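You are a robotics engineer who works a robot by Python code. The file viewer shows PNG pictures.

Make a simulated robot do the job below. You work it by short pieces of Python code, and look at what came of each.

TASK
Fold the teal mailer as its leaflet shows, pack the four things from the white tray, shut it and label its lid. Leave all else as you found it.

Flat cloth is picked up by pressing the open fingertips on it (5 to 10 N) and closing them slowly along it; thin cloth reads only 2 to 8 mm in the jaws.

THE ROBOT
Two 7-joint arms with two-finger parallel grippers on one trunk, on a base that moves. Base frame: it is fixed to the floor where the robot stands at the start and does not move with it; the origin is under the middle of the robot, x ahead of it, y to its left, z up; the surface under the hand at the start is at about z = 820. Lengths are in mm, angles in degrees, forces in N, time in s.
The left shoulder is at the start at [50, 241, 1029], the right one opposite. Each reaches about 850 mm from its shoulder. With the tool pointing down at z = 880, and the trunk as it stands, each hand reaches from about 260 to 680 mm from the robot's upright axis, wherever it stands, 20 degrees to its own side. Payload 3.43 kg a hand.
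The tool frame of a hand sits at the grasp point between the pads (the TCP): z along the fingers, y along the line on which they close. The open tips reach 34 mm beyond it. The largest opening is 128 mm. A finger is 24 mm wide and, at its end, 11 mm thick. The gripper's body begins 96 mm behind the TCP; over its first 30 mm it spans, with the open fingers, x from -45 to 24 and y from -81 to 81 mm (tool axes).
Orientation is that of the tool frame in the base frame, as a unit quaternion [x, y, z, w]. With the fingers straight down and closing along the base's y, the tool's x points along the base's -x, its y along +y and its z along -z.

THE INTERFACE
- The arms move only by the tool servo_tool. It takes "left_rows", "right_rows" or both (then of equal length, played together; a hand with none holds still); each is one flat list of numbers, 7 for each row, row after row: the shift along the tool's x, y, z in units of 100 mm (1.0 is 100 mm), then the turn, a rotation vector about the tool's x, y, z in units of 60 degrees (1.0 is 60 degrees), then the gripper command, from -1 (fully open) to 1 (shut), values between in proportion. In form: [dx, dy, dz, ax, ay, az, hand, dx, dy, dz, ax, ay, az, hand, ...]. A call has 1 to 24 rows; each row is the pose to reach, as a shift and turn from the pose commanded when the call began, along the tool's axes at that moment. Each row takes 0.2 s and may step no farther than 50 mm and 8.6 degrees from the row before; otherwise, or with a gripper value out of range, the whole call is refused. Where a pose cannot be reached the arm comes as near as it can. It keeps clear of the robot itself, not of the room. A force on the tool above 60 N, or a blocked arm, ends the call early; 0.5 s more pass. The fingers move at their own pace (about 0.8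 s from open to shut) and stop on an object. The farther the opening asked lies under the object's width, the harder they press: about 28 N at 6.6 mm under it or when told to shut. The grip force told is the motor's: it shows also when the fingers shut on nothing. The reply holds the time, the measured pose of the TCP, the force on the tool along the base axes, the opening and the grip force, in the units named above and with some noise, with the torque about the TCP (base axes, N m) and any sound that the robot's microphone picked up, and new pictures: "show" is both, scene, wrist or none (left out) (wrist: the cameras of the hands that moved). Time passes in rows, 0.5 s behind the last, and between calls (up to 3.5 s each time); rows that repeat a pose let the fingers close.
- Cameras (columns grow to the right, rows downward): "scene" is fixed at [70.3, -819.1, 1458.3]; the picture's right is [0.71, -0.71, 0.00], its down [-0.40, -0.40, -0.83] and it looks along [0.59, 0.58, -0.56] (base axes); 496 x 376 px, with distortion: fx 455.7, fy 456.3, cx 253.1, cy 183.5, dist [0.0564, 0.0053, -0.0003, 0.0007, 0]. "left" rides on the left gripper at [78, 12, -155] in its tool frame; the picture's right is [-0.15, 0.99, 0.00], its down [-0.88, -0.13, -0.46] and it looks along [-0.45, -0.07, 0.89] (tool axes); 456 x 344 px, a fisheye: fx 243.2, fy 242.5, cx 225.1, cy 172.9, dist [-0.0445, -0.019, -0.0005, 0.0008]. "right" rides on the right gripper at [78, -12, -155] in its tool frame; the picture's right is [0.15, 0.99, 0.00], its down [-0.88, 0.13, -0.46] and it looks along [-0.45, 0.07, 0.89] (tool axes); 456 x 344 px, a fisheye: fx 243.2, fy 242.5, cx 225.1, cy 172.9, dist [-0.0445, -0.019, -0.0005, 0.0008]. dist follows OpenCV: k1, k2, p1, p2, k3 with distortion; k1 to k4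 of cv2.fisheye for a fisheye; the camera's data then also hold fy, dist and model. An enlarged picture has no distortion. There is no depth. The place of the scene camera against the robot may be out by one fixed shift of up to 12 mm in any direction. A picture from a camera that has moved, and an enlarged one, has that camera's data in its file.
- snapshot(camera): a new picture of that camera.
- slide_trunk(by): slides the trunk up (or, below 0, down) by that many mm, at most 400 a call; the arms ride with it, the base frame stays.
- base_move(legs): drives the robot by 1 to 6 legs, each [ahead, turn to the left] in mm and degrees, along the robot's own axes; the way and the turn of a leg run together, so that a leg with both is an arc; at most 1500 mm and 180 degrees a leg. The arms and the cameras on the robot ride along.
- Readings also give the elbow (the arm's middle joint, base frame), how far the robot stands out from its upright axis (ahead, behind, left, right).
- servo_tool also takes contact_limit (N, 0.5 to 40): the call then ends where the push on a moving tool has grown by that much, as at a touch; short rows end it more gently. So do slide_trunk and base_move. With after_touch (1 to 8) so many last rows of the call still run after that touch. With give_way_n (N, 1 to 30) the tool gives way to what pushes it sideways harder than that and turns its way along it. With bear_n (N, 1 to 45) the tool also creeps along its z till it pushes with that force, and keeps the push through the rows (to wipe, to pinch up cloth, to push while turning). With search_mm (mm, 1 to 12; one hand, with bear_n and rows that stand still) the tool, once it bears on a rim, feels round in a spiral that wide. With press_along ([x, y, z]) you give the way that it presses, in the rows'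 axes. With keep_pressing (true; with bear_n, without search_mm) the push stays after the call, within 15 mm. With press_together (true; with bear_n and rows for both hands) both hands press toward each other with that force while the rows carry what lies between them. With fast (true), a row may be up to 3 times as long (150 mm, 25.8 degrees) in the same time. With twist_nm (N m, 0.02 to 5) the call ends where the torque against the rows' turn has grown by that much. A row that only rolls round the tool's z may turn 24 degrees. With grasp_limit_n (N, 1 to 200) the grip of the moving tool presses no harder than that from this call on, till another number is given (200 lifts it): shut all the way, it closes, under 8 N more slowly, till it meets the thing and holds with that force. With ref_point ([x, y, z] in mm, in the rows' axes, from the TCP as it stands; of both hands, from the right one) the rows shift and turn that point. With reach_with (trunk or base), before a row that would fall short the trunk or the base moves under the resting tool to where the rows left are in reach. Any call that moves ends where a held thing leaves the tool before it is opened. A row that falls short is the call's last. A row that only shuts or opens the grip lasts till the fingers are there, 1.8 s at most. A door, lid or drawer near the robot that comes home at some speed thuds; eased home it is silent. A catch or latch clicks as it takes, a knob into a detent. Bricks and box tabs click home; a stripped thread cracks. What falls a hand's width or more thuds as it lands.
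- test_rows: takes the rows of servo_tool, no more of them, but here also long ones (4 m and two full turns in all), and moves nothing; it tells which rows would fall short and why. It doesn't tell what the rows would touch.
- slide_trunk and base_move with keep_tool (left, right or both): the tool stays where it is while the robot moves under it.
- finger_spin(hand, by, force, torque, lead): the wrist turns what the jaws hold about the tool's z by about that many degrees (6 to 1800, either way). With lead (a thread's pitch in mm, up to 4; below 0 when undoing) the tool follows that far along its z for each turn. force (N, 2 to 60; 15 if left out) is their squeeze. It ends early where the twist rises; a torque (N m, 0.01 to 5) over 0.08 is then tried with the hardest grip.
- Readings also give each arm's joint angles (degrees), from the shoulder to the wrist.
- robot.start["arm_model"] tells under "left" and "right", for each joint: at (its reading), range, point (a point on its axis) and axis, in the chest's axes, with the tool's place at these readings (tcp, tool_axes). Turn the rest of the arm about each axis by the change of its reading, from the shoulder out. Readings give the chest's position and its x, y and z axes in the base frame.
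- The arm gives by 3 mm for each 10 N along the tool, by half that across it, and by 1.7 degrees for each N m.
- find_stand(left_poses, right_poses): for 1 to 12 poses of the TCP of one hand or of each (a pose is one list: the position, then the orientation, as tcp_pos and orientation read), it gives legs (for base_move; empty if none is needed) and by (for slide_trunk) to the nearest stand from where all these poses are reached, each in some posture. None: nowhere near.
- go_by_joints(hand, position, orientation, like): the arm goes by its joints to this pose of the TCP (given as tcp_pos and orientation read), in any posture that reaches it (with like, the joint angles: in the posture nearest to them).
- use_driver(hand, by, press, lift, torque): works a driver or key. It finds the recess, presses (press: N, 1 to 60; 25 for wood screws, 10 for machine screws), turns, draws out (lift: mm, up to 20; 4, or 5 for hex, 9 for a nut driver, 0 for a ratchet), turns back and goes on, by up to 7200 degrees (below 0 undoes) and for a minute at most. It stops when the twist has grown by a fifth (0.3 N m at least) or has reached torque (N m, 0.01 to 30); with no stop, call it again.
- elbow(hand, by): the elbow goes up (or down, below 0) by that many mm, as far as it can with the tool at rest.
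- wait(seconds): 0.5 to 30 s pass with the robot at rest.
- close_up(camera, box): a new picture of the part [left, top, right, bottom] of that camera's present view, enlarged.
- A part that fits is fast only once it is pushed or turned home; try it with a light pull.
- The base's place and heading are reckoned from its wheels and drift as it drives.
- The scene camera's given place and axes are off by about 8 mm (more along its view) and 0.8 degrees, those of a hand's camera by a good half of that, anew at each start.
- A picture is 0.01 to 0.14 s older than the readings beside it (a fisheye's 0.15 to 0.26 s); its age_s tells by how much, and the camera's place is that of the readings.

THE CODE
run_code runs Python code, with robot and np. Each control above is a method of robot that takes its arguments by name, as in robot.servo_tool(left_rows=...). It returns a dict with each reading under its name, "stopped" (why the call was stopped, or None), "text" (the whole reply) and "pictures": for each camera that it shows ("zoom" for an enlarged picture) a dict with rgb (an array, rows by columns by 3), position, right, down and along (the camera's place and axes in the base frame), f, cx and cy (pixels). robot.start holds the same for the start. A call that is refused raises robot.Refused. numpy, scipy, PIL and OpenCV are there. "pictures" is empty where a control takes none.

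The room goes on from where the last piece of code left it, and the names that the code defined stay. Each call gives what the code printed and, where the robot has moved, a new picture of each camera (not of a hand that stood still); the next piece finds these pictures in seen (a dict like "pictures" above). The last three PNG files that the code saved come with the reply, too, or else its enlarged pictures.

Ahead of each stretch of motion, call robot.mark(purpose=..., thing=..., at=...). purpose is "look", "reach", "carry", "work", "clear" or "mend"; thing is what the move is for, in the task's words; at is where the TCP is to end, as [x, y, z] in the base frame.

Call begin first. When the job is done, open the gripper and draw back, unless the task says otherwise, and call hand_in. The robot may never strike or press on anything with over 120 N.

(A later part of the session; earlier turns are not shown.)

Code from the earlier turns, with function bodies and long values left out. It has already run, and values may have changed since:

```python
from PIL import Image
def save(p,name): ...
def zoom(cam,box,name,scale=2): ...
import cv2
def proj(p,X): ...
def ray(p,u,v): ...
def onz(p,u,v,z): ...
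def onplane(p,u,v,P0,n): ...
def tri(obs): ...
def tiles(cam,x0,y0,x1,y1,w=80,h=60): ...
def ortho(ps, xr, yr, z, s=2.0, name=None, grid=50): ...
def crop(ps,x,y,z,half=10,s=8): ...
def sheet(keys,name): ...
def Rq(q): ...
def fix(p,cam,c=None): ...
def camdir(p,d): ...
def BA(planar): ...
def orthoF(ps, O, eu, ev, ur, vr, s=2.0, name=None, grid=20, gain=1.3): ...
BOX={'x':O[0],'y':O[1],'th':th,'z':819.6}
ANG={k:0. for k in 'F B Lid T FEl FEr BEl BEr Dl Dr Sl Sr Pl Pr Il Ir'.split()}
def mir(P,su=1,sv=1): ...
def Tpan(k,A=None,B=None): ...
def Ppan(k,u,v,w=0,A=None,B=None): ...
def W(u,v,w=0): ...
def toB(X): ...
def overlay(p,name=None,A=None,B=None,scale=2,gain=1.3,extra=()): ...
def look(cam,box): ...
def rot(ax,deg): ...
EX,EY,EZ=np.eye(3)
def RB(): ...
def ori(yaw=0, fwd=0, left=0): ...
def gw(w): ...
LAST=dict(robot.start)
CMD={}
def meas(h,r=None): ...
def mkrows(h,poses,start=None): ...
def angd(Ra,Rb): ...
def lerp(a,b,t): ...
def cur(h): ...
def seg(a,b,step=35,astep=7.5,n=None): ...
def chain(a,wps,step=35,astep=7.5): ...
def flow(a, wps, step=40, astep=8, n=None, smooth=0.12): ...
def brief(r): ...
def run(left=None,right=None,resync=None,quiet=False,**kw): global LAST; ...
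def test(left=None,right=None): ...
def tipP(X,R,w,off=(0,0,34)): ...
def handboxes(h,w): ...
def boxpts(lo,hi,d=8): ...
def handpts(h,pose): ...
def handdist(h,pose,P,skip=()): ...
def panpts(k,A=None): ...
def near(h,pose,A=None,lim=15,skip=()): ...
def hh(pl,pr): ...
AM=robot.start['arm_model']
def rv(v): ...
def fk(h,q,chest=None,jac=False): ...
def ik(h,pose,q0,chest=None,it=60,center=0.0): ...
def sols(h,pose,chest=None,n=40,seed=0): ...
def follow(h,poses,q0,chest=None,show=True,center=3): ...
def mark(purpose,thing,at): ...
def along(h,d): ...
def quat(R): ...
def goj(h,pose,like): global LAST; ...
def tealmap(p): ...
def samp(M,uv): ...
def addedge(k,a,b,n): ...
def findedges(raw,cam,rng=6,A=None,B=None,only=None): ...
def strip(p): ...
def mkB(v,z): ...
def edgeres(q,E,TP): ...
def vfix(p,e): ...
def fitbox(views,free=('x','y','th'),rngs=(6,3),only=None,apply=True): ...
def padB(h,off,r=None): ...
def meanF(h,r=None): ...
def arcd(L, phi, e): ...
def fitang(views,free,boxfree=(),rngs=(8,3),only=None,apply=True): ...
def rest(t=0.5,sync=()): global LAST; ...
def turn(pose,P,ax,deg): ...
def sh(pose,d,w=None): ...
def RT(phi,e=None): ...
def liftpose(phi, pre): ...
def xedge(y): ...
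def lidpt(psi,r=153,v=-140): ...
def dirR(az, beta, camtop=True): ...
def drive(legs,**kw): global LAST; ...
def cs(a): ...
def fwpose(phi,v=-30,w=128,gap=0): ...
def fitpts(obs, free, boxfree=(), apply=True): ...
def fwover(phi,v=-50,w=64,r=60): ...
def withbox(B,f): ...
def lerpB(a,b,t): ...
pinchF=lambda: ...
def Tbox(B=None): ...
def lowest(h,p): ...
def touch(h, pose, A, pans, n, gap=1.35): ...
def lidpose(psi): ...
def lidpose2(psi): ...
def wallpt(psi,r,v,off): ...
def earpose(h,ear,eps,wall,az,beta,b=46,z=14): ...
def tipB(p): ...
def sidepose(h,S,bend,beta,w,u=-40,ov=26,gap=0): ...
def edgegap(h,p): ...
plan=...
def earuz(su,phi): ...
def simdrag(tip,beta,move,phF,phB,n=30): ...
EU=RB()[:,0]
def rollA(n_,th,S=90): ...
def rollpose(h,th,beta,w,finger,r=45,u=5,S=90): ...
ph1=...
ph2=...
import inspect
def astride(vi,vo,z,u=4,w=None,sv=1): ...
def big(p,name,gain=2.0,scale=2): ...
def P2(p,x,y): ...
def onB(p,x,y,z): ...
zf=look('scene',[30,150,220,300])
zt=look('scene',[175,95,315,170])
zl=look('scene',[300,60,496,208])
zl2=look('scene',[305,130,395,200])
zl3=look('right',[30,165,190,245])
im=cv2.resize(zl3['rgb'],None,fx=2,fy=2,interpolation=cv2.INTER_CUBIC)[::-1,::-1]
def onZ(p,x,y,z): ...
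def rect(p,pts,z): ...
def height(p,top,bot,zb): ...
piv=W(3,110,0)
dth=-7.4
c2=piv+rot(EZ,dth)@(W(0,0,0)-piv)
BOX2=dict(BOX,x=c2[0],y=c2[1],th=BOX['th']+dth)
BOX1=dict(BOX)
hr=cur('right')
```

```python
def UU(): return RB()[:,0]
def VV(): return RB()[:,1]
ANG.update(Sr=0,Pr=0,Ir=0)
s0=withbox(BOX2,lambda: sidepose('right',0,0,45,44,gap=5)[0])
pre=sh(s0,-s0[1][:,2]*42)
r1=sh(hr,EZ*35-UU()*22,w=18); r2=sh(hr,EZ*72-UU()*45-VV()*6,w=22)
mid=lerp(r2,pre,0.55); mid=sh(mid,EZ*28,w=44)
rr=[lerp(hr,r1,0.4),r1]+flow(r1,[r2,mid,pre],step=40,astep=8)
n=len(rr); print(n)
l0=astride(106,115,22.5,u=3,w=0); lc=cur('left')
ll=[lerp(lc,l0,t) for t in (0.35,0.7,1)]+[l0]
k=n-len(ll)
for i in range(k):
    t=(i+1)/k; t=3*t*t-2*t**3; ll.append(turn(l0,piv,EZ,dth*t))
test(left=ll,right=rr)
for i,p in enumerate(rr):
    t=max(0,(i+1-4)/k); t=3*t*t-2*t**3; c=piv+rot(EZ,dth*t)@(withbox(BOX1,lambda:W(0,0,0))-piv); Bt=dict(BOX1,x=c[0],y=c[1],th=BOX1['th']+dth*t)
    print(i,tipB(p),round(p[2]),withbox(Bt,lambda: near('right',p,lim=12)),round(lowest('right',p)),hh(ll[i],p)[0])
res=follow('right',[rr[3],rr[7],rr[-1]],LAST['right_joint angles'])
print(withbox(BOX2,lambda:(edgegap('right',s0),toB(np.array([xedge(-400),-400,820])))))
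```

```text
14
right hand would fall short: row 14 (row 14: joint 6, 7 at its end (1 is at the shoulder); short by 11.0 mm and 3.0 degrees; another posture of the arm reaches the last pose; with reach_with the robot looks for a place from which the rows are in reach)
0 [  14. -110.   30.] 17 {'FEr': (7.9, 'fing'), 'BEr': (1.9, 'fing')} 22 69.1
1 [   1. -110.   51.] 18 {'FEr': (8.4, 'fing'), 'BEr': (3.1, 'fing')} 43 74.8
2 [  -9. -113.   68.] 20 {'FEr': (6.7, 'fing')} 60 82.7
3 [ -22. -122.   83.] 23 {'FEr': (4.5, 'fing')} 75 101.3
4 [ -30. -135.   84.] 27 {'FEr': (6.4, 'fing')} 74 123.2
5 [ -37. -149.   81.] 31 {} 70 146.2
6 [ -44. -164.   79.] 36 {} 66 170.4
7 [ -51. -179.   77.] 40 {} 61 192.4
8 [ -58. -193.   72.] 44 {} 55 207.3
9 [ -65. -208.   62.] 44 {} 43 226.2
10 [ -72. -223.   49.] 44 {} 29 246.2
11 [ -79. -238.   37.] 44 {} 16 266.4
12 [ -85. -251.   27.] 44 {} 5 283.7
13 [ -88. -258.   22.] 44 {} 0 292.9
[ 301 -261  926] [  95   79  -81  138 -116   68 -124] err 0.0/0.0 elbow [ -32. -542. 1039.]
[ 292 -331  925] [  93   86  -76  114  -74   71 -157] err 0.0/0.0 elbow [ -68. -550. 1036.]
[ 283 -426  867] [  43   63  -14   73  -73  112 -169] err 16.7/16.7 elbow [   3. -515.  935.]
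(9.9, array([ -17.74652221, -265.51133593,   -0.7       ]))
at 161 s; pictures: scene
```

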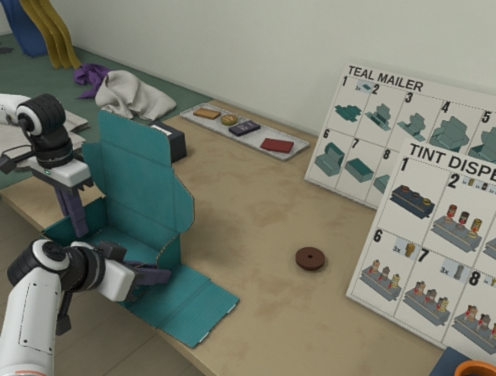

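```python
print(AM['right']['range'],AM['left']['range'])
for nm,p in(('pre',pre),('s0',s0)):
    print(nm,[(np.round(q).astype(int).tolist(),e.round().tolist()) for q,e in sols('right',p)])
BOX.update(BOX2)
for S,bend,beta,w in plan[::2]+[plan[-1]]:
    p,A=sidepose('right',S,bend,beta,w); print(S,[(np.round(q).astype(int).tolist()) for q,e in sols('right',p,n=20)])
for a in (ph1[2],ph1[5],ph1[-1],ph2[-1]):
    p,A=rollpose('right',*a); print(a,[(np.round(q).astype(int).tolist()) for q,e in sols('right',p,n=20)])
BOX.update(BOX1)
```

```text
[[-66.0, 170.0], [-23.0, 147.0], [-147.0, 147.0], [2.0, 144.0], [-164.0, 164.0], [-115.0, 115.0], [-172.0, 172.0]] [[-66.0, 170.0], [-23.0, 147.0], [-147.0, 147.0], [2.0, 144.0], [-164.0, 164.0], [-115.0, 115.0], [-172.0, 172.0]]
pre [([-60, 109, 48, 67, 149, -91, -14], [-2.0, -529.0, 1075.0]), ([-47, 144, -22, 67, -154, -89, -50], [82.0, -432.0, 1181.0]), ([-45, 139, -15, 67, 18, 87, 135], [66.0, -450.0, 1177.0]), ([-45, 121, 13, 67, -11, 86, 154], [18.0, -506.0, 1131.0]), ([50, 64, -25, 67, 111, -112, 3], [9.0, -518.0, 952.0]), ([67, 72, -55, 67, 124, -103, -1], [-3.0, -531.0, 994.0]), ([112, 14, 120, 67, 69, 112, 110], [168.0, -334.0, 1130.0]), ([112, 72, -120, 67, -36, 93, 169], [-4.0, -532.0, 1061.0]), ([113, 15, 122, 67, -112, -111, -70], [166.0, -337.0, 1134.0])]
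s0 [([-60, 110, 42, 74, 150, -83, -14], [-2.0, -529.0, 1075.0]), ([-48, 144, -18, 74, -155, -82, -50], [84.0, -430.0, 1181.0]), ([-46, 141, -15, 74, 20, 80, 133], [74.0, -442.0, 1178.0]), ([-46, 120, 14, 74, -12, 79, 155], [18.0, -508.0, 1125.0]), ([39, 59, -12, 74, 104, -111, 7], [7.0, -504.0, 912.0]), ([51, 70, -39, 74, 120, -100, 3], [-8.0, -528.0, 965.0]), ([107, 8, 118, 74, 76, 111, 106], [183.0, -301.0, 1109.0]), ([109, 73, -121, 74, 144, -85, -10], [-7.0, -534.0, 1054.0]), ([109, 9, 121, 74, -108, -109, -73], [179.0, -307.0, 1119.0]), ([113, 72, -126, 74, -34, 85, 169], [-6.0, -533.0, 1060.0])]
0 [[-59, 109, 43, 75, 150, -83, -13], [-47, 144, -18, 75, -155, -81, -49], [-45, 141, -14, 75, 20, 80, 134], [51, 70, -39, 75, 120, -99, 4], [108, 7, 118, 75, 76, 111, 106], [110, 8, 121, 75, -108, -109, -73], [116, 72, -130, 75, -33, 84, 169]]
11 [[-57, 108, 50, 76, 147, -87, -6], [-40, 144, -18, 76, -159, -83, -44], [-39, 120, 14, 76, -14, 82, 161], [-38, 140, -13, 76, 15, 82, 140], [50, 66, -28, 76, -64, 107, -169], [57, 70, -41, 76, 121, -102, 9], [115, 7, 119, 76, 70, 111, 109], [117, 8, 122, 76, -113, -109, -70]]
30 [[-56, 108, 58, 79, 144, -90, 4], [-31, 123, 11, 79, -11, 82, 166], [66, 70, -43, 79, 123, -104, 17], [67, 70, -45, 79, -56, 103, -164], [87, 74, -73, 79, -48, 98, -168], [124, 3, 121, 79, 65, 111, 113], [125, 4, 123, 79, -116, -110, -66]]
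50 [[-54, 112, 68, 89, 131, -92, 22], [-21, 143, 1, 89, -7, 74, 169], [86, 66, -59, 89, 116, -105, 30], [89, 67, -62, 89, -63, 104, -150], [124, -16, 110, 89, 68, 110, 114], [128, -15, 114, 89, -115, -106, -64], [143, -5, 135, 89, 48, 91, 126]]
70 [[-52, 122, 72, 96, 121, -96, 37], [-41, 125, 56, 96, -53, 90, -147], [98, 57, -68, 96, -72, 111, -136], [104, 58, -75, 96, 111, -108, 43], [119, 59, -96, 96, -63, 100, -141], [150, -20, 140, 96, -136, -82, -45], [150, -20, 140, 96, 44, 82, 135]]
78 [[-52, 126, 73, 97, 119, -97, 41], [-41, 129, 58, 97, -55, 91, -143], [118, 55, -93, 97, -66, 103, -136]]
(0, 15, 36, 'out', 45, 4, 89) [[-60, 131, 80, 86, -59, 95, -143], [-54, 132, 70, 86, 126, -91, 35], [-35, 142, 38, 86, 145, -79, 22], [97, 47, -66, 86, -75, 109, -137], [103, 49, -75, 86, 110, -105, 42], [117, 49, -96, 86, -61, 96, -142], [145, -20, 143, 86, -132, -86, -38], [145, -20, 143, 86, 48, 86, 142]]
(30, 27, 36, 'out') [[-55, 129, 68, 86, 134, -84, 30], [-45, 132, 52, 86, -37, 79, -155], [-38, 137, 39, 86, 152, -75, 18], [88, 49, -57, 86, -71, 105, -137], [91, 50, -61, 86, 111, -103, 42], [112, 53, -93, 86, -55, 90, -144], [140, -20, 136, 86, -119, -95, -44], [140, -20, 136, 86, 60, 95, 136]]
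(66, 35, 36, 'out') [[-56, 126, 63, 89, 141, -76, 25], [72, 46, -38, 89, -75, 106, -136], [76, 48, -45, 89, 108, -102, 43], [105, 56, -89, 89, -52, 84, -146], [135, -20, 134, 89, -112, -98, -48], [136, -19, 135, 89, 68, 98, 132]]
(80, 0, 0, 'out') [[-54, 144, 66, 90, 118, -89, 46], [106, 39, -85, 90, 103, -105, 52], [115, 39, -99, 90, -70, 97, -130]]
at 161 s; pictures: none, as the robot has not moved
```

```python
BOX.update(BOX2)
q7=np.array([93,86,-76,114,-74,71,-157.])
def sidepose2(h,S,bend,beta,w,yaw=0,fwd=0,**k):
    p,A=sidepose(h,S,bend,beta,w,**k); sv=1 if h=='left' else -1
    X=p[0]+p[1]@np.array([0,sv*w/2,34-k.get('ov',26)])
    p=turn(p,X,VV(),-fwd); p=turn(p,X,EZ,yaw); return p,A
for beta in(45,38):
  for yaw,fwd in((0,0),(10,0),(-10,0),(0,12),(0,-12),(10,12),(-10,12)):
    p,_=sidepose2('right',0,0,beta,44,yaw,fwd,gap=5); pr=sh(p,-p[1][:,2]*42)
    res=follow('right',[pr,p],q7,show=False)
    print(beta,yaw,fwd,[(np.round(q).astype(int).tolist(),round(e,1)) for q,e,_ in res],edgegap('right',p))
BOX.update(BOX1)
```

```text
45 0 0 [([43, 63, -14, 73, -73, 112, -169], np.float64(16.7)), ([36, 57, -7, 76, -78, 112, -169], np.float64(8.1))] 9.9
45 10 0 [([48, 64, -22, 74, -71, 112, -169], np.float64(44.4)), ([41, 59, -16, 78, -75, 112, -169], np.float64(34.1))] 6.3
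45 -10 0 [([41, 72, -23, 76, -62, 100, -169], np.float64(0.0)), ([35, 71, -22, 81, -63, 93, -168], np.float64(0.0))] 6.9
45 0 12 [([26, 57, 11, 85, -80, 112, -169], np.float64(26.2)), ([24, 51, 12, 88, -85, 112, -169], np.float64(21.6))] 4.9
45 0 -12 [([67, 64, -49, 60, -63, 112, -169], np.float64(15.9)), ([56, 61, -38, 64, -67, 112, -169], np.float64(3.0))] 9.7
45 10 12 [([31, 60, 3, 84, -77, 112, -169], np.float64(53.9)), ([28, 54, 5, 88, -81, 112, -169], np.float64(46.7))] 6.9
45 -10 12 [([154, 98, -144, 97, -58, 79, -169], np.float64(29.2)), ([145, 94, -144, 100, -57, 68, -169], np.float64(31.0))] 3.4
38 0 0 [([47, 64, -19, 76, -76, 112, -169], np.float64(7.3)), ([39, 58, -11, 79, -82, 112, -169], np.float64(0.7))] 8.9
38 10 0 [([52, 65, -27, 78, -74, 112, -169], np.float64(34.9)), ([43, 60, -19, 81, -79, 112, -169], np.float64(26.7))] 7.2
38 -10 0 [([74, 80, -65, 80, -57, 91, -169], np.float64(0.0)), ([68, 79, -65, 85, -57, 85, -168], np.float64(0.0))] 0.3
38 0 12 [([28, 58, 9, 89, -84, 112, -169], np.float64(15.4)), ([25, 52, 11, 92, -90, 112, -169], np.float64(13.1))] 4.8
38 0 -12 [([73, 64, -57, 62, -66, 112, -169], np.float64(8.8)), ([64, 63, -51, 67, -67, 109, -169], np.float64(0.0))] 7.8
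38 10 12 [([33, 61, 1, 88, -80, 112, -169], np.float64(43.2)), ([29, 55, 3, 91, -85, 112, -169], np.float64(38.4))] 6.3
38 -10 12 [([12, 75, 6, 93, -69, 90, -169], np.float64(2.2)), ([13, 72, 1, 95, -73, 86, -168], np.float64(0.0))] 3.5
at 161 s; pictures: none, as the robot has not moved
```

```python
s0=withbox(BOX2,lambda: sidepose2('right',0,0,43,44,-12,-6,gap=5,u=-43)[0])
pre=sh(s0,-s0[1][:,2]*42)
mid=lerp(r2,pre,0.55); mid=sh(mid,EZ*28,w=44)
rr=[lerp(hr,r1,0.4),r1]+flow(r1,[r2,mid,pre],step=40,astep=8)
n=len(rr); ll=[lerp(lc,l0,t) for t in (0.35,0.7,1)]+[l0]; k=n-len(ll)
for i in range(k):
    t=(i+1)/k; t=3*t*t-2*t**3; ll.append(turn(l0,piv,EZ,dth*t))
t_=test(left=ll,right=rr)
print(n,withbox(BOX2,lambda:(near('right',pre,lim=15),edgegap('right',pre),edgegap('right',s0),lowest('right',pre))))
if 'every row' in t_['text']:
    mark('reach','teal mailer: right side panel (box turned so that it overhangs)',pre[0])
    r=run(left=ll,right=rr)
    rest(0.5); BOX.update(BOX2)
    zf=look('scene',[30,150,250,360]); overlay(zf,'a.png',gain=1.5)
    pr_=fix(robot.snapshot(camera='right')['pictures']['right'],'right'); overlay(pr_,'b.png')
    pl_=fix(robot.snapshot(camera='left')['pictures']['left'],'left'); overlay(pl_,'c.png')
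    print(meanF('left'),meanF('right'))
```

```text
every row is in reach
14 ({}, 17.9, 11.5, np.float64(-0.6376623657833989))
left err [ 0.6 -1.4  0.3] 0.4
right err [ 2.2 -1.2 -1.6] 0.31
l tcp [312.6 -24.9 877.5] tipB [  3.7 109.   22.8] F [-0.2, 0.7, 5.0] M [-0.05, -0.33, 0.14] w 9.1 28.7 J [99, 5, -87, 76, -83, 96, -106]
r tcp [ 283.7 -425.9  865.6] tipB [ -85.4 -259.1   20.2] F [-0.1, 0.0, -0.6] M [-0.02, 0.02, 0.01] w 44.0 0.0 J [84, 78, -82, 72, -48, 93, -171]
left joints allow a turn about the tool's z of: [60.0, -300.0]|right joints allow a turn about the tool's z of: [350.0, 0.0]|chest position: [-159.4, -0.5, 1032.4]|stops so far: 1, the hardest at 62 N | stopped: None
[-2.21231230e-04  2.80178427e-01  4.94000000e+00] [ 0.2219601   0.05228491 -0.44      ]
at 165 s; pictures: scene, right, left, a.png, b.png, c.png
```

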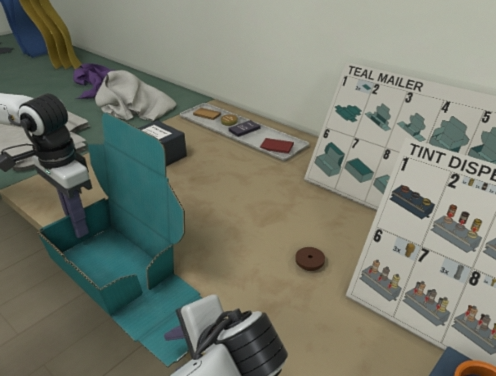

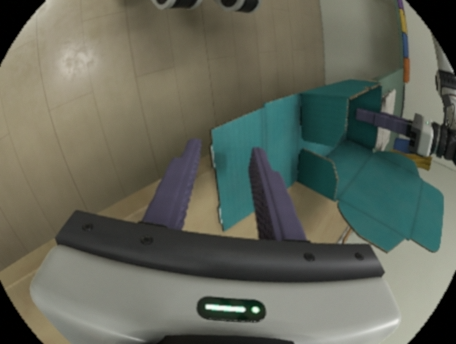

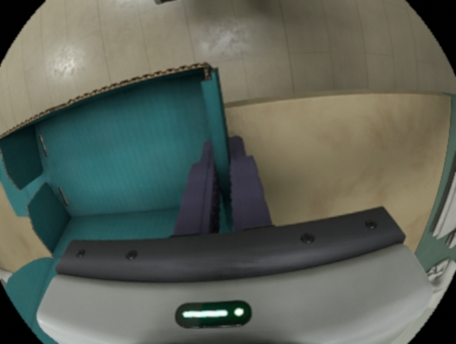

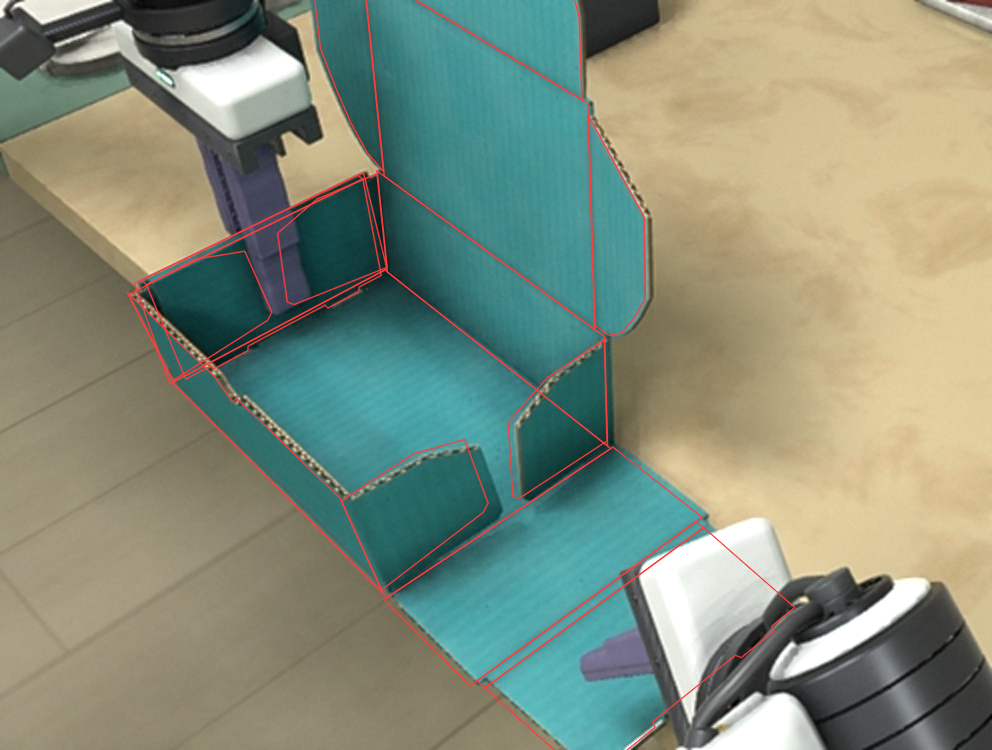

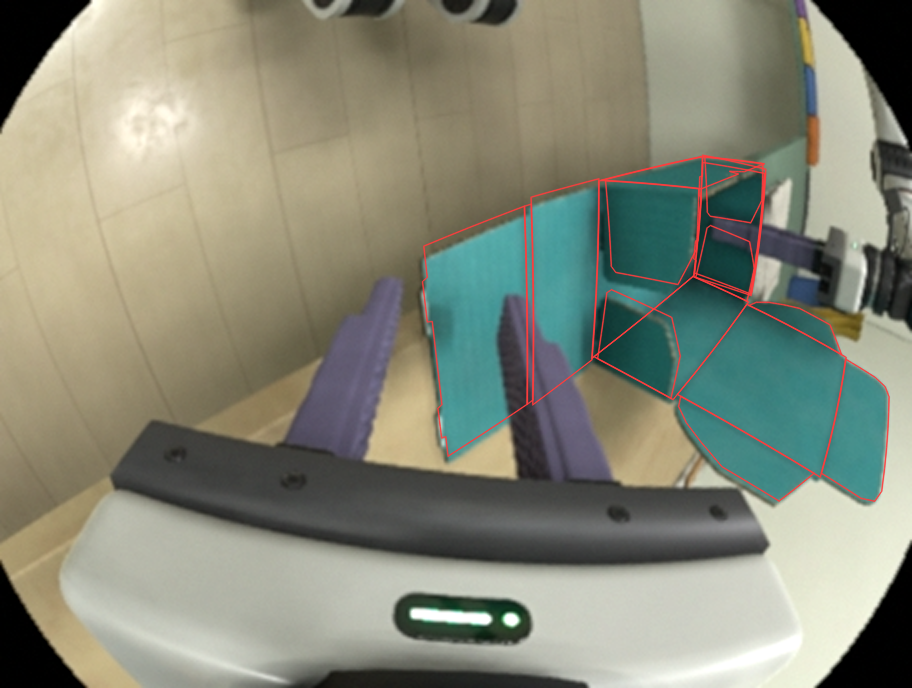

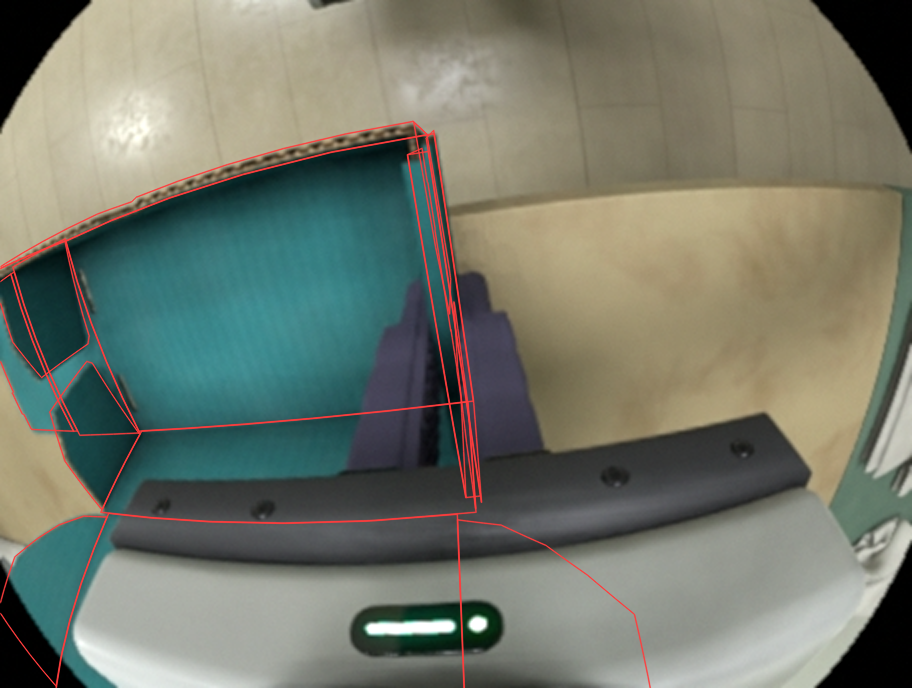

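```python
fitpts([(zf,'Sr',-70.5,-186.7,478,684),(zf,'Sr',70.5,-186.7,708,517),(zf,'F',-141.7,-110,350,497),(zf,'F',-141.7,110,135,290),(zf,'B',142,-110,607,339),(zf,'FEr',-124.5,-175,476,447),(zf,'FEr',-76,-175,500,511),(zf,'BEr',124.5,-175,518,427),(zf,'BEr',76,-175,521,496),(zf,'Lid',276.5,-102,591,101),(zf,'Dr',247.5,-165.5,649,217),(zf,'Dr',201.5,-165.5,652,297),(pr_,'Ir',-63.3,-264,425,256),(pr_,'Ir',63.3,-264,449,461),(pl_,'Sl',-70.5,186.7,431,139),(pl_,'F',-141.7,110,415,128),(zf,'Sl',70.5,186.7,366,173)],['F','B','FEr','BEr','Dr'],['x','y','th'])
overlay(zf,'a.png',gain=1.5)
CHEST=np.array(LAST['chest position'])
planR=[(0,0,43,44,-12,-6),(4,5,43,44,-12,-6),(11,10,43,44,-11,-5),(20,13,43,44,-8,-3),(30,13,43,44,-5,0),(40,12,37,44,-2,0),(50,11,29,36,0,0),(60,10,20.8,28,0,0),(70,8,12.6,20,0,0),(78,5,7,14,0,0)]
s0=sidepose2('right',0,0,43,44,-12,-6,gap=5,u=-43)[0]
rows=seg(cur('right'),s0,n=3); As=[dict(ANG)]*3
for S,bend,beta,w,yaw,fwd in planR:
    p,A=sidepose2('right',S,bend,beta,w,yaw,fwd,u=-43 if S<15 else -40); rows.append(p); As.append(A)
for a in ph1:
    p,A=rollpose('right',*a); rows.append(p); As.append(A)
test(right=rows)
for p,A in zip(rows,As): print(tipB(p),round(p[2]),round(A['Sr']),near('right',p,A,lim=8),edgegap('right',p),hh(cur('left'),p)[0], round(float(np.min(np.linalg.norm(panpts('Ir',A)[:,None]-panpts('Dr',A)[None],axis=2))),1))
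```

```text
{'F': 85.5, 'B': 83.6, 'FEr': 84.5, 'BEr': 81.3, 'Dr': 12.8} {'x': 314.62, 'y': -134.93, 'th': 2.25} res [1.  1.6 1.3 1.1 2.2 1.7 0.7 1.4 1.4 0.8 0.9 0.6 2.1 1.3 2.8 1.7 1.1]
every row is in reach
[ -40. -256.   12.] 44 0 {'Ir': (4.8, 'fing')} 13.1 286.8 109.1
[ -38. -247.    1.] 44 0 {'Ir': (4.8, 'fing')} 10.9 282.8 109.1
[ -36. -237.   -9.] 44 0 {'Ir': (4.9, 'fing')} 8.7 279.4 109.1
[ -36. -234.   -5.] 44 0 {'Ir': (0.0, 'fing')} 8.6 274.5 109.1
[ -36. -233.   12.] 44 4 {'Ir': (0.2, 'fing')} 8.6 265.6 104.4
[ -37. -228.   37.] 44 11 {'Ir': (0.4, 'fing')} None 250.9 95.9
[ -36. -217.   63.] 44 20 {'Ir': (0.3, 'fing')} None 232.8 84.2
[ -37. -203.   86.] 44 30 {'Ir': (0.9, 'fing')} None 214.6 70.6
[ -39. -187.  102.] 44 40 {'Ir': (1.1, 'fing')} None 194.4 55.9
[ -40. -173.  112.] 36 50 {'Ir': (1.4, 'fing')} None 179.9 35.2
[ -40. -157.  119.] 28 60 {'Ir': (1.4, 'fing')} None 166.2 12.7
[ -40. -141.  124.] 20 70 {'Ir': (1.4, 'fing')} None 148.7 5.8
[ -40. -130.  127.] 14 78 {'Ir': (1.4, 'fing')} None 123.3 6.6
[ -25. -118.  125.] 36 80 {'Ir': (0.8, 'fing')} None 117.2 6.8
[  -8. -110.  128.] 36 84 {'Ir': (1.5, 'fing')} None 113.1 7.4
[  4. -99. 129.] 36 89 {'Ir': (1.5, 'fing')} None 102.7 8.5
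[  5. -90. 130.] 36 90 {'Ir': (1.5, 'fing')} None 93.7 8.8
[  5. -82. 130.] 36 90 {'Ir': (1.5, 'fing')} None 86.5 8.9
[  5. -74. 127.] 36 90 {'Ir': (1.5, 'fing')} None 79.5 9.1
[  5. -66. 123.] 36 90 {'Ir': (1.5, 'fing')} None 73.3 9.1
[  5. -60. 117.] 36 90 {'Ir': (1.4, 'fing')} None 68.9 9.2
[  5. -55. 110.] 36 90 {'Ir': (1.2, 'fing')} None 66.9 9.3
at 165 s; pictures: scene, a.png
```

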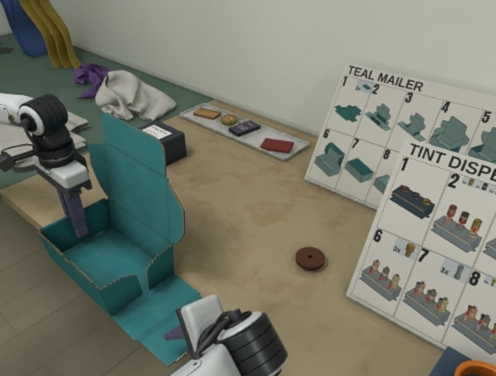

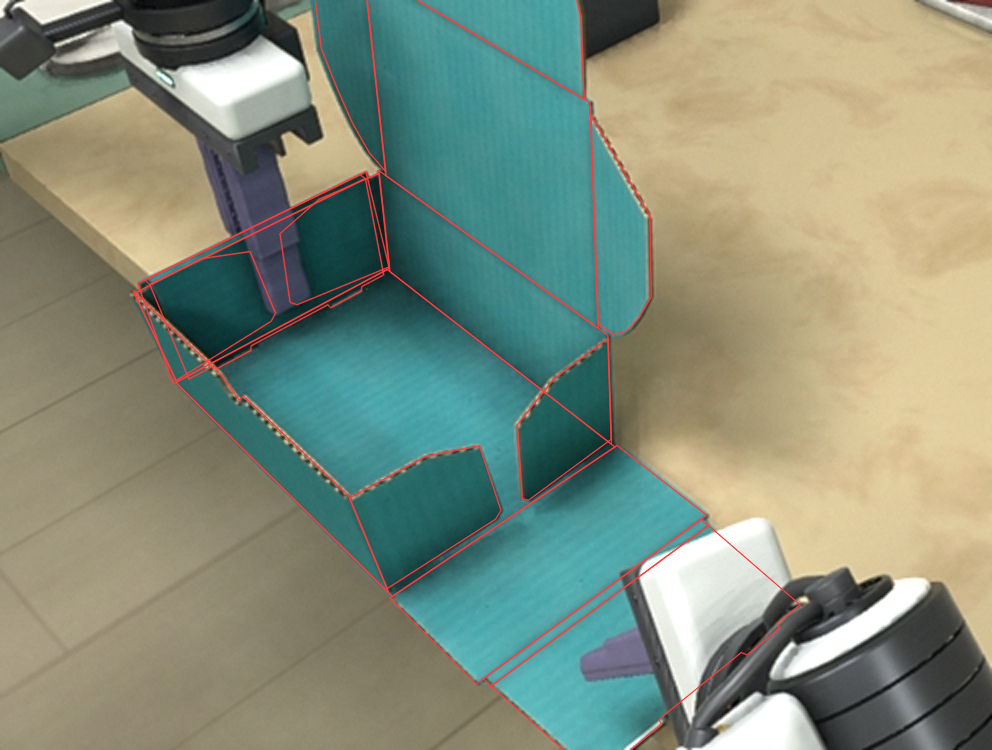

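```python
mark('work','teal mailer: right side wall, raised',rows[12][0])
r=run(right=rows[:13],grasp_limit_n=200)
rest(0.5)
ANG.update(Sr=78,Pr=5,Ir=0,FEr=89,BEr=89)
zf=look('scene',[30,150,250,360]); overlay(zf,'a.png',gain=1.5)
pr_=fix(robot.snapshot(camera='right')['pictures']['right'],'right'); overlay(pr_,'b.png')
pl_=fix(robot.snapshot(camera='left')['pictures']['left'],'left'); overlay(pl_,'c.png')
print(meanF('left'),meanF('right'))
```

```text
right err [ 2.5 -1.2 -2. ] 0.3
l tcp [312.6 -24.6 877.4] tipB [  2.6 110.5  22.7] F [0.6, 0.8, 4.7] M [-0.01, -0.36, 0.03] w 9.1 27.7 J [100, 5, -88, 76, -82, 96, -107]
r tcp [ 282.4 -271.3  979.1] tipB [ -37.6 -131.   124.6] F [-0.3, -1.1, 0.1] M [-0.01, 0.0, -0.05] w 14.9 0.3 J [111, 55, -84, 96, -70, 106, -136]
right joints allow a turn about the tool's z of: [320.0, -40.0]|chest position: [-158.8, -0.9, 1028.8]|stops so far: 1, the hardest at 62 N | stopped: None
[0.3050503  0.88873186 4.96      ] [-0.06014178 -0.76823367  0.22      ]
at 169 s; pictures: scene, right, a.png, b.png, c.png
```

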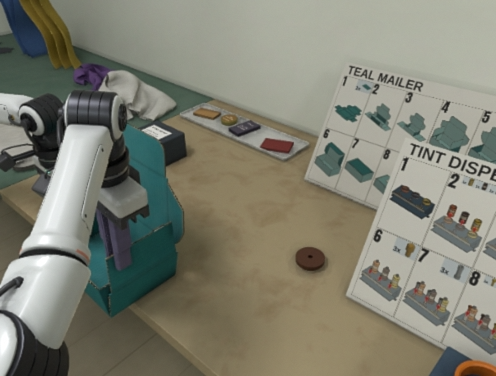

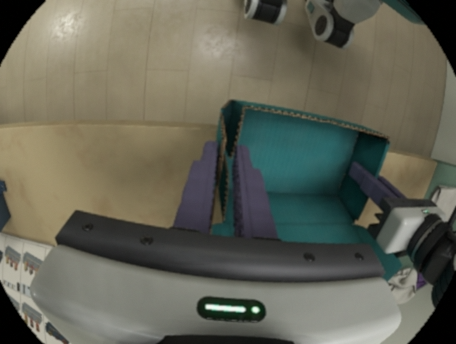

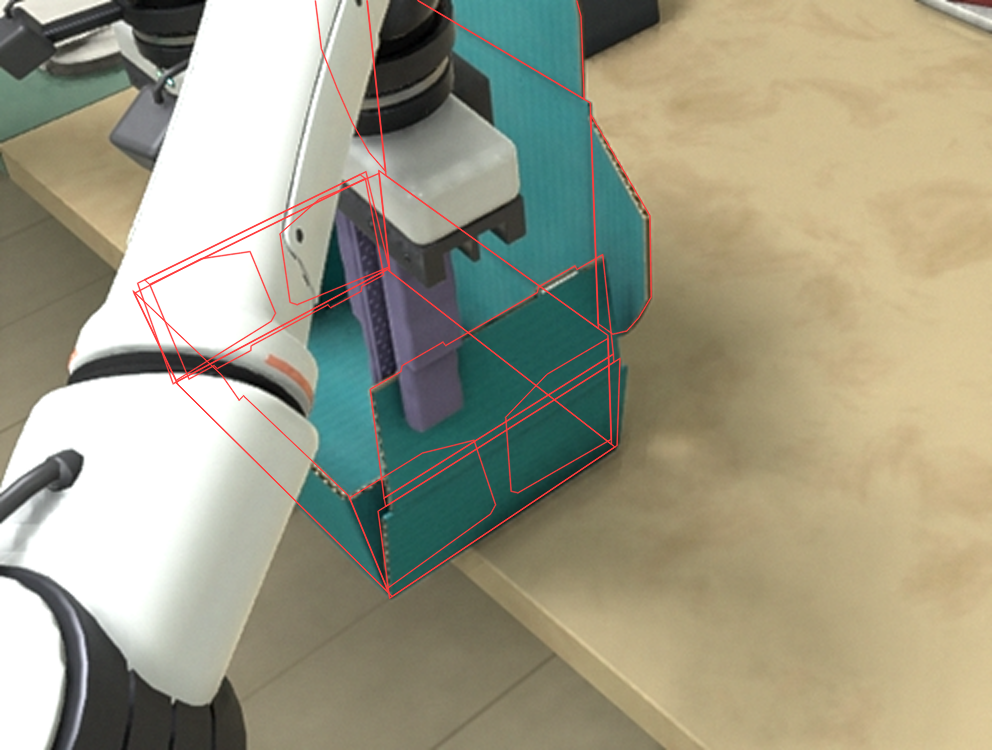

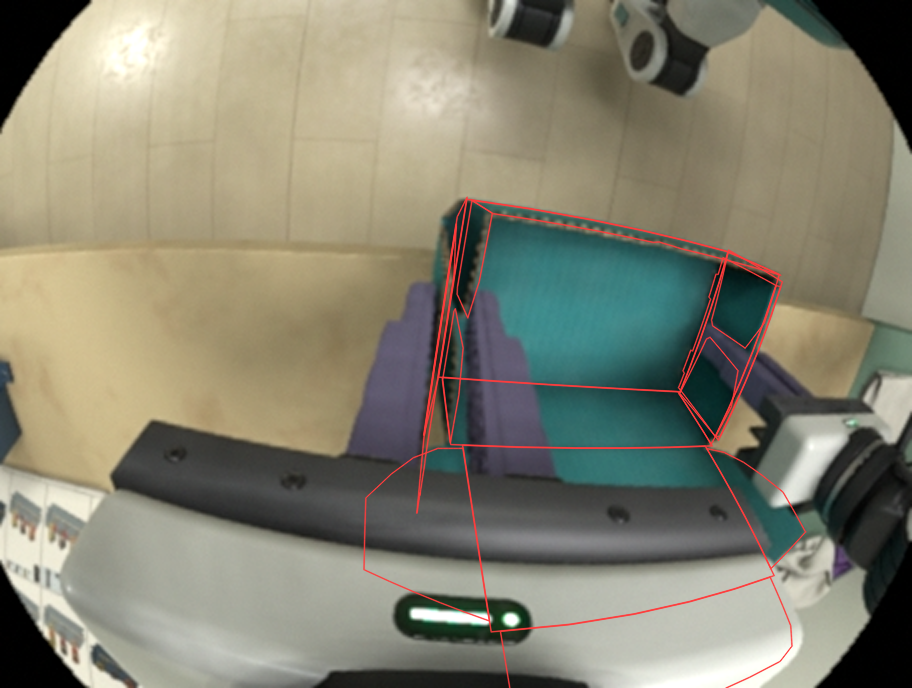

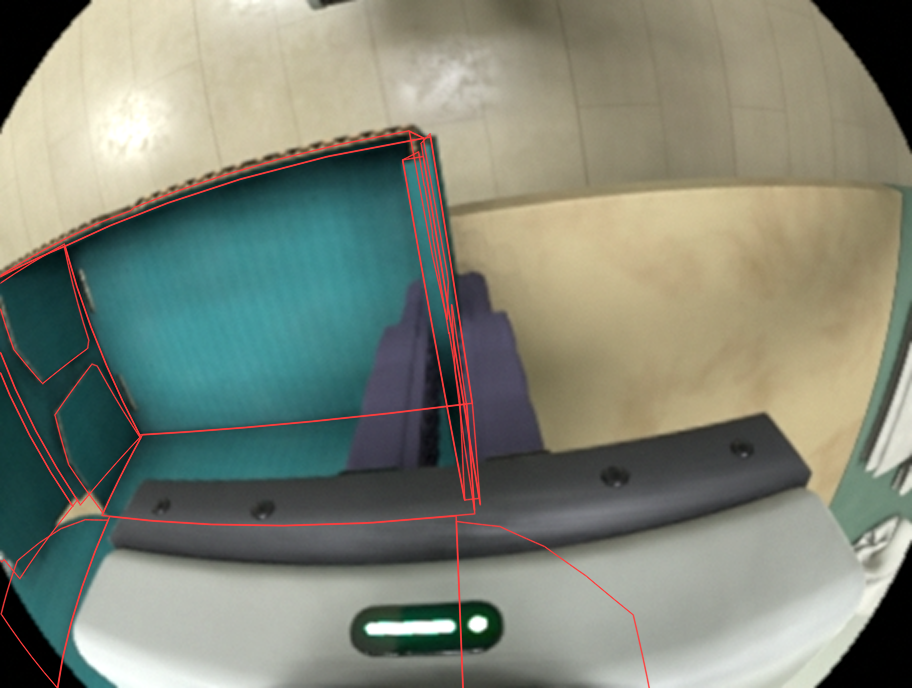

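```python
CMD['right']=meas('right')
def astrideR(vi,vo,z,u=4,w=None): return astride(vi,vo,z,u,w,-1)
rows=[];As=[]
for a in ph1+ph2:
    p,A=rollpose('right',*a); rows.append(p); As.append(A)
print(tipB(rows[-1]))
tail=[astrideR(65,73,88,w=24),astrideR(65,89,88,w=48),astrideR(65,113,87,w=68),astrideR(65,133,85,w=76),astrideR(66,142,81,w=76),astrideR(67,143,74,w=76),astrideR(67,143,67,w=76),astrideR(67,130,65.5,w=60),astrideR(67,120,65,w=48),astrideR(66.8,114.8,64.5,w=48),astrideR(66.8,114.8,63,w=48)]
allr=rows+tail
test(right=allr[:24]); 
for p in allr: print(tipB(p),round(p[2]),{k:v for k,v in near('right',p,lim=14).items() if k in('Lid','Dr','B','F','T')},hh(cur('left'),p))
res=follow('right',[allr[i] for i in (3,8,12,16,20,27)],LAST['right_joint angles'],chest=np.array(LAST['chest position']))
```

```text
[  5. -65.  89.]
every row is in reach
[ -25. -118.  125.] 36 {} (117.2, 'body2')
[  -8. -110.  128.] 36 {} (113.1, 'body')
[  4. -99. 129.] 36 {} (102.7, 'body')
[  5. -90. 130.] 36 {} (93.7, 'body')
[  5. -82. 130.] 36 {} (86.5, 'body')
[  5. -74. 127.] 36 {} (79.5, 'body')
[  5. -66. 123.] 36 {} (73.3, 'body')
[  5. -60. 117.] 36 {} (68.9, 'body')
[  5. -55. 110.] 36 {} (66.9, 'body')
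[  5. -60. 106.] 24 {} (78.6, 'body')
[  5. -65. 102.] 10 {} (92.4, 'body')
[  5. -69.  98.] 0 {} (102.2, 'body')
[  5. -68.  96.] 0 {} (101.7, 'body')
[  5. -67.  94.] 0 {} (94.3, 'body')
[  5. -66.  91.] 0 {} (72.3, 'body2')
[  5. -66.  90.] 0 {} (54.4, 'body2')
[  5. -65.  89.] 0 {} (37.7, 'body2')
[  4. -69.  88.] 24 {} (39.9, 'body')
[  4. -77.  88.] 48 {} (44.2, 'body')
[  4. -89.  87.] 68 {} (51.5, 'body')
[  4. -99.  85.] 76 {} (58.2, 'body')
[   4. -104.   81.] 76 {} (60.4, 'body')
[   4. -105.   74.] 76 {} (58.4, 'body')
[   4. -105.   67.] 76 {} (56.2, 'body')
[  4. -99.  66.] 60 {} (49.5, 'body')
[  4. -94.  65.] 48 {} (44.6, 'body')
[  4. -91.  64.] 48 {} (41.8, 'body')
[  4. -91.  63.] 48 {} (41.4, 'body')
[ 324 -236  983] [ 109   50  -86   85  -63   98 -141] err 0.0/0.0 elbow [  92. -468. 1101.]
[ 323 -209  959] [  99   56  -80   88  -56   87 -145] err 0.0/0.0 elbow [  79. -487. 1062.]
[ 323 -219  947] [ 100   55  -81   89  -61   90 -143] err 0.0/0.0 elbow [  83. -484. 1065.]
[ 322 -200  944] [ 113   39  -95   90  -72   99 -130] err 0.0/0.0 elbow [ 126. -421. 1125.]
[ 322 -234  940] [ 114   43  -97   91  -72   99 -134] err 0.0/0.0 elbow [ 111. -440. 1123.]
[ 322 -226  918] [ 112   43  -99   93  -73   96 -133] err 0.0/0.0 elbow [ 114. -439. 1117.]
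at 169 s; pictures: scene
```

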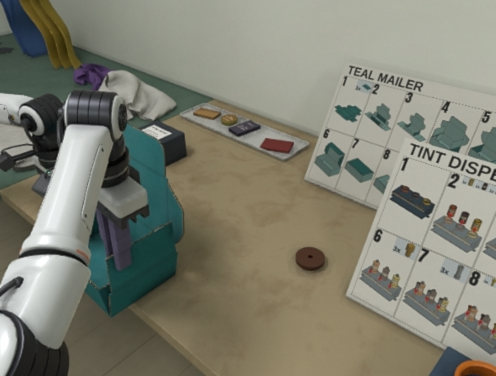

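```python
mark('work','teal mailer: right side wall, inner half folded over',allr[21][0])
r=run(right=allr[:22])
rest(0.5)
ANG.update(Sr=86,Pr=90,Ir=0)
zf=look('scene',[30,190,210,330]); overlay(zf,'a.png',gain=1.5)
z1=look('right',[130,60,330,260]); overlay(z1,'b.png',gain=1.8)
print(meanF('left'),meanF('right'))
```

```text
right err [-0.7 -0.3  0. ] 0.26
l tcp [312.5 -24.6 877.3] tipB [  2.5 110.4  22.6] F [0.0, -0.1, 4.1] M [-0.01, -0.34, 0.03] w 9.1 28.3 J [100, 5, -88, 76, -82, 96, -107]
r tcp [ 322.  -239.   935.7] tipB [   3.2 -104.1   81. ] F [-0.1, 1.0, 1.6] M [0.06, 0.07, 0.05] w 76.5 0.2 J [108, 45, -90, 92, -76, 102, -134]
right joints allow a turn about the tool's z of: [310.0, -40.0]|chest position: [-160.1, -0.9, 1030.6]|stops so far: 1, the hardest at 62 N | stopped: None
[-0.1167846   1.10542361  4.06      ] [0.047214   0.43848699 1.44      ]
at 174 s; pictures: scene, right, a.png, b.png
```

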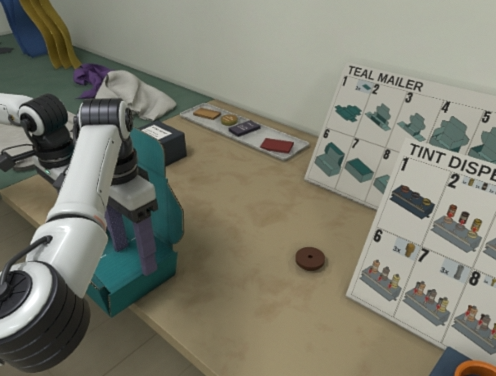

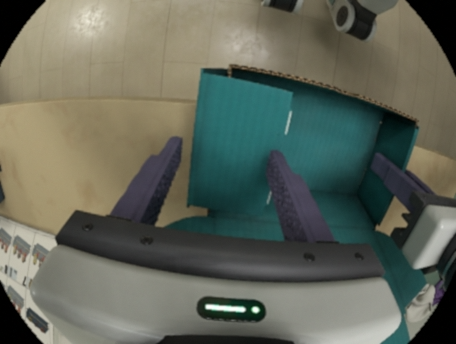

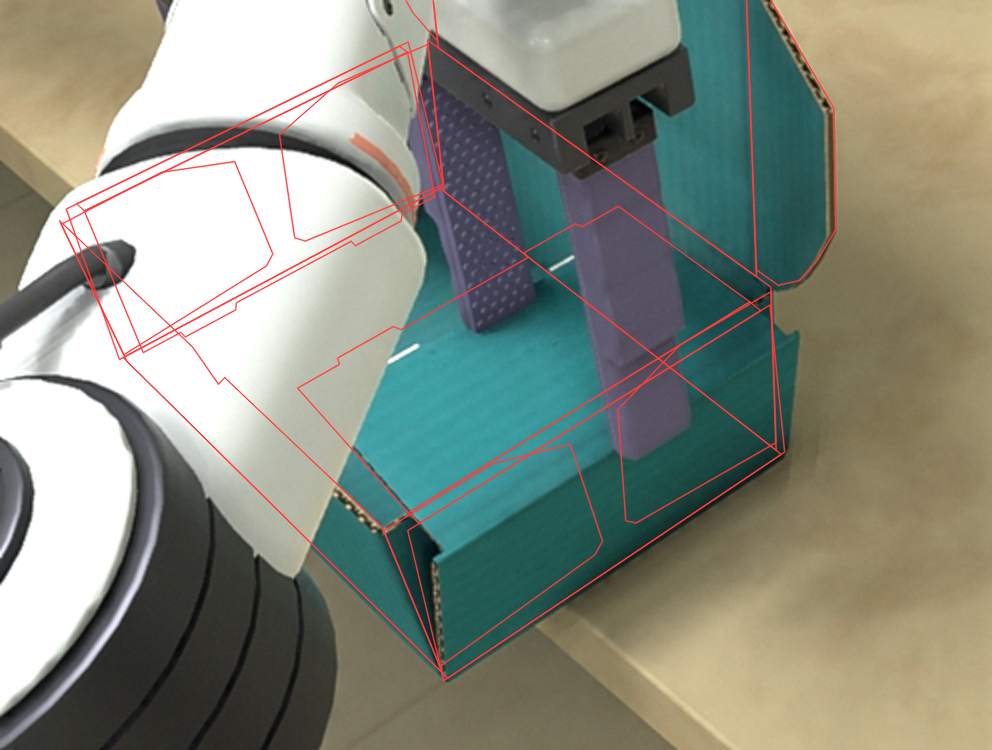

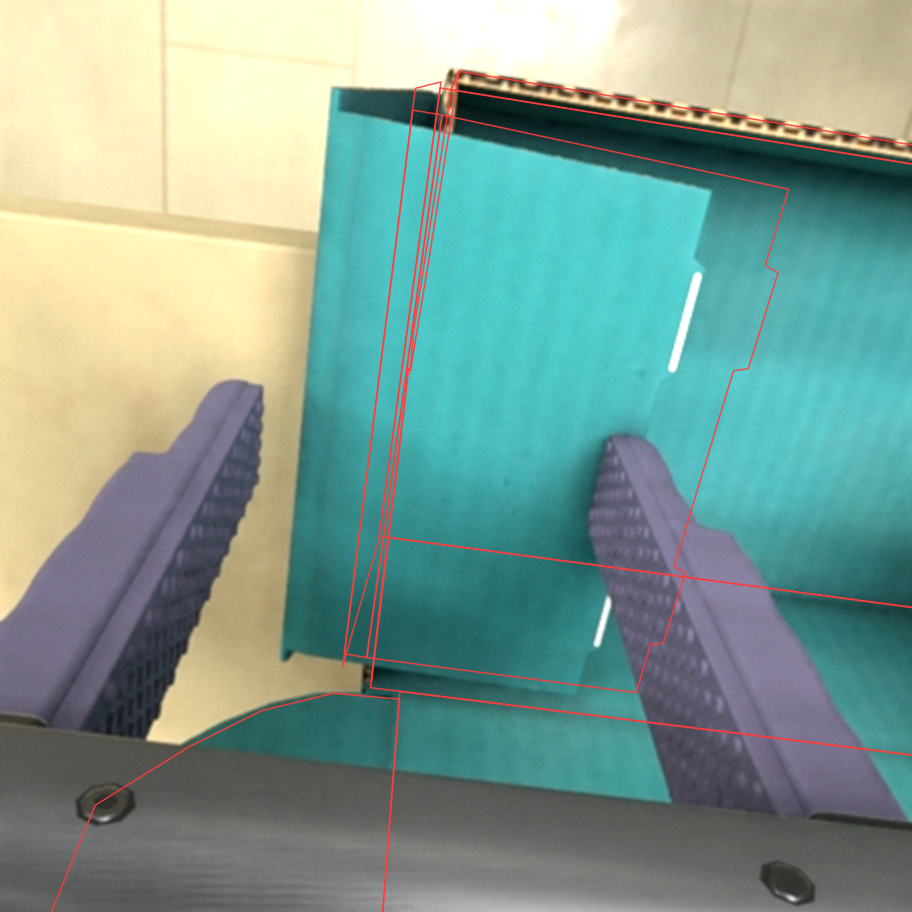

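```python
A,B=fitpts([(z1,'Ir',-63.3,-264,711,191),(z1,'Sr',-70.5,-186.7,335,88),(z1,'Sr',70.5,-186.7,285,660),(zf,'Sr',-70.5,-186.7,435,558),(zf,'Sr',70.5,-186.7,797,334)],['Sr','Pr','Ir'],apply=False)
print(toB(Ppan('Sr',0,-186.7,-1.35,A)).round(1),toB(Ppan('Ir',0,-264,0,A)).round(1))
tail2=[astrideR(66,142,74,w=76),astrideR(66,142,67,w=72),astrideR(66.5,130,65.5,w=58),astrideR(66.8,120,65,w=48),astrideR(66.8,114.8,64.5,w=48),astrideR(66.8,114.8,63,w=48)]
roll=[]
for th,dz in((114,0),(123,0),(131,0),(139,0),(147,0),(154,0.5),(161,1.5),(168,2.5),(175,3.5)):
    A=dict(ANG,Sr=90,Pr=90,Ir=th-90); X=toB(Ppan('Ir',4,-(192.7+41.5),-1.35,A)); roll.append(astrideR(-X[1],114.6,X[2]+dz)); print(th,X.round(1),round(roll[-1][2],1))
end=astrideR(106,114.6,36.5,w=0); roll+=[end]*3
test(right=tail2+roll)
```

```text
{'Sr': 74.0, 'Pr': 81.5, 'Ir': -1.7} {} res [0.5 2.6 2.  1.  1.3]
[   0.  -134.7   70.5] [  0.  -63.9 104.8]
114 [  4.  -68.5  58.1] 46.1
123 [  4.  -71.5  52.2] 43.1
131 [  4.  -74.8  47.5] 39.8
139 [  4.  -78.8  43.3] 35.8
147 [  4.  -83.3  39.6] 31.3
154 [  4.  -87.6  37. ] 27.0
161 [  4.  -92.2  34.9] 22.4
168 [  4.  -97.1  33.4] 17.5
175 [   4.  -102.    32.5] 12.6
every row is in reach
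at 174 s; pictures: scene
```

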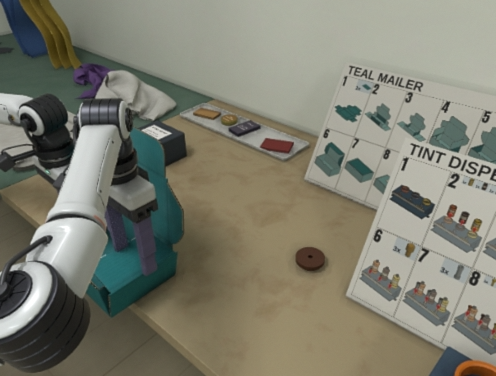

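```python
A,B=fitpts([(z1,'Ir',-63.3,-264,711,191),(z1,'Sr',-70.5,-186.7,335,88),(z1,'Sr',70.5,-186.7,285,660),(zf,'Sr',-70.5,-186.7,435,558),(zf,'Sr',70.5,-186.7,797,334),(zf,'Ir',-27,-266,416,346),(zf,'Ir',27,-266,552,268),(z1,'Ir',-27,-266,672,370),(z1,'Ir',-46,-266,697,274)],['Sr','Pr','Ir'],apply=False)
print(toB(Ppan('Sr',0,-186.7,-1.35,A)).round(1),toB(Ppan('Ir',0,-264,0,A)).round(1), padB('right',(0,38.2,34)),padB('right',(0,-38.2,34)))
overlay(zf,'a.png',A=A,gain=1.5)
```

```text
{'Sr': 73.9, 'Pr': 72.2, 'Ir': 27.2} {} res [2.4 2.5 2.  1.1 1.2 0.8 1.2 2.8 1.2]
[   0.  -134.7   70.4] [  0.  -57.6  82.4] [  3.20443335 -66.0069906   80.97803263] [   3.26613155 -142.40680684   80.82223926]
at 174 s; pictures: a.png
```

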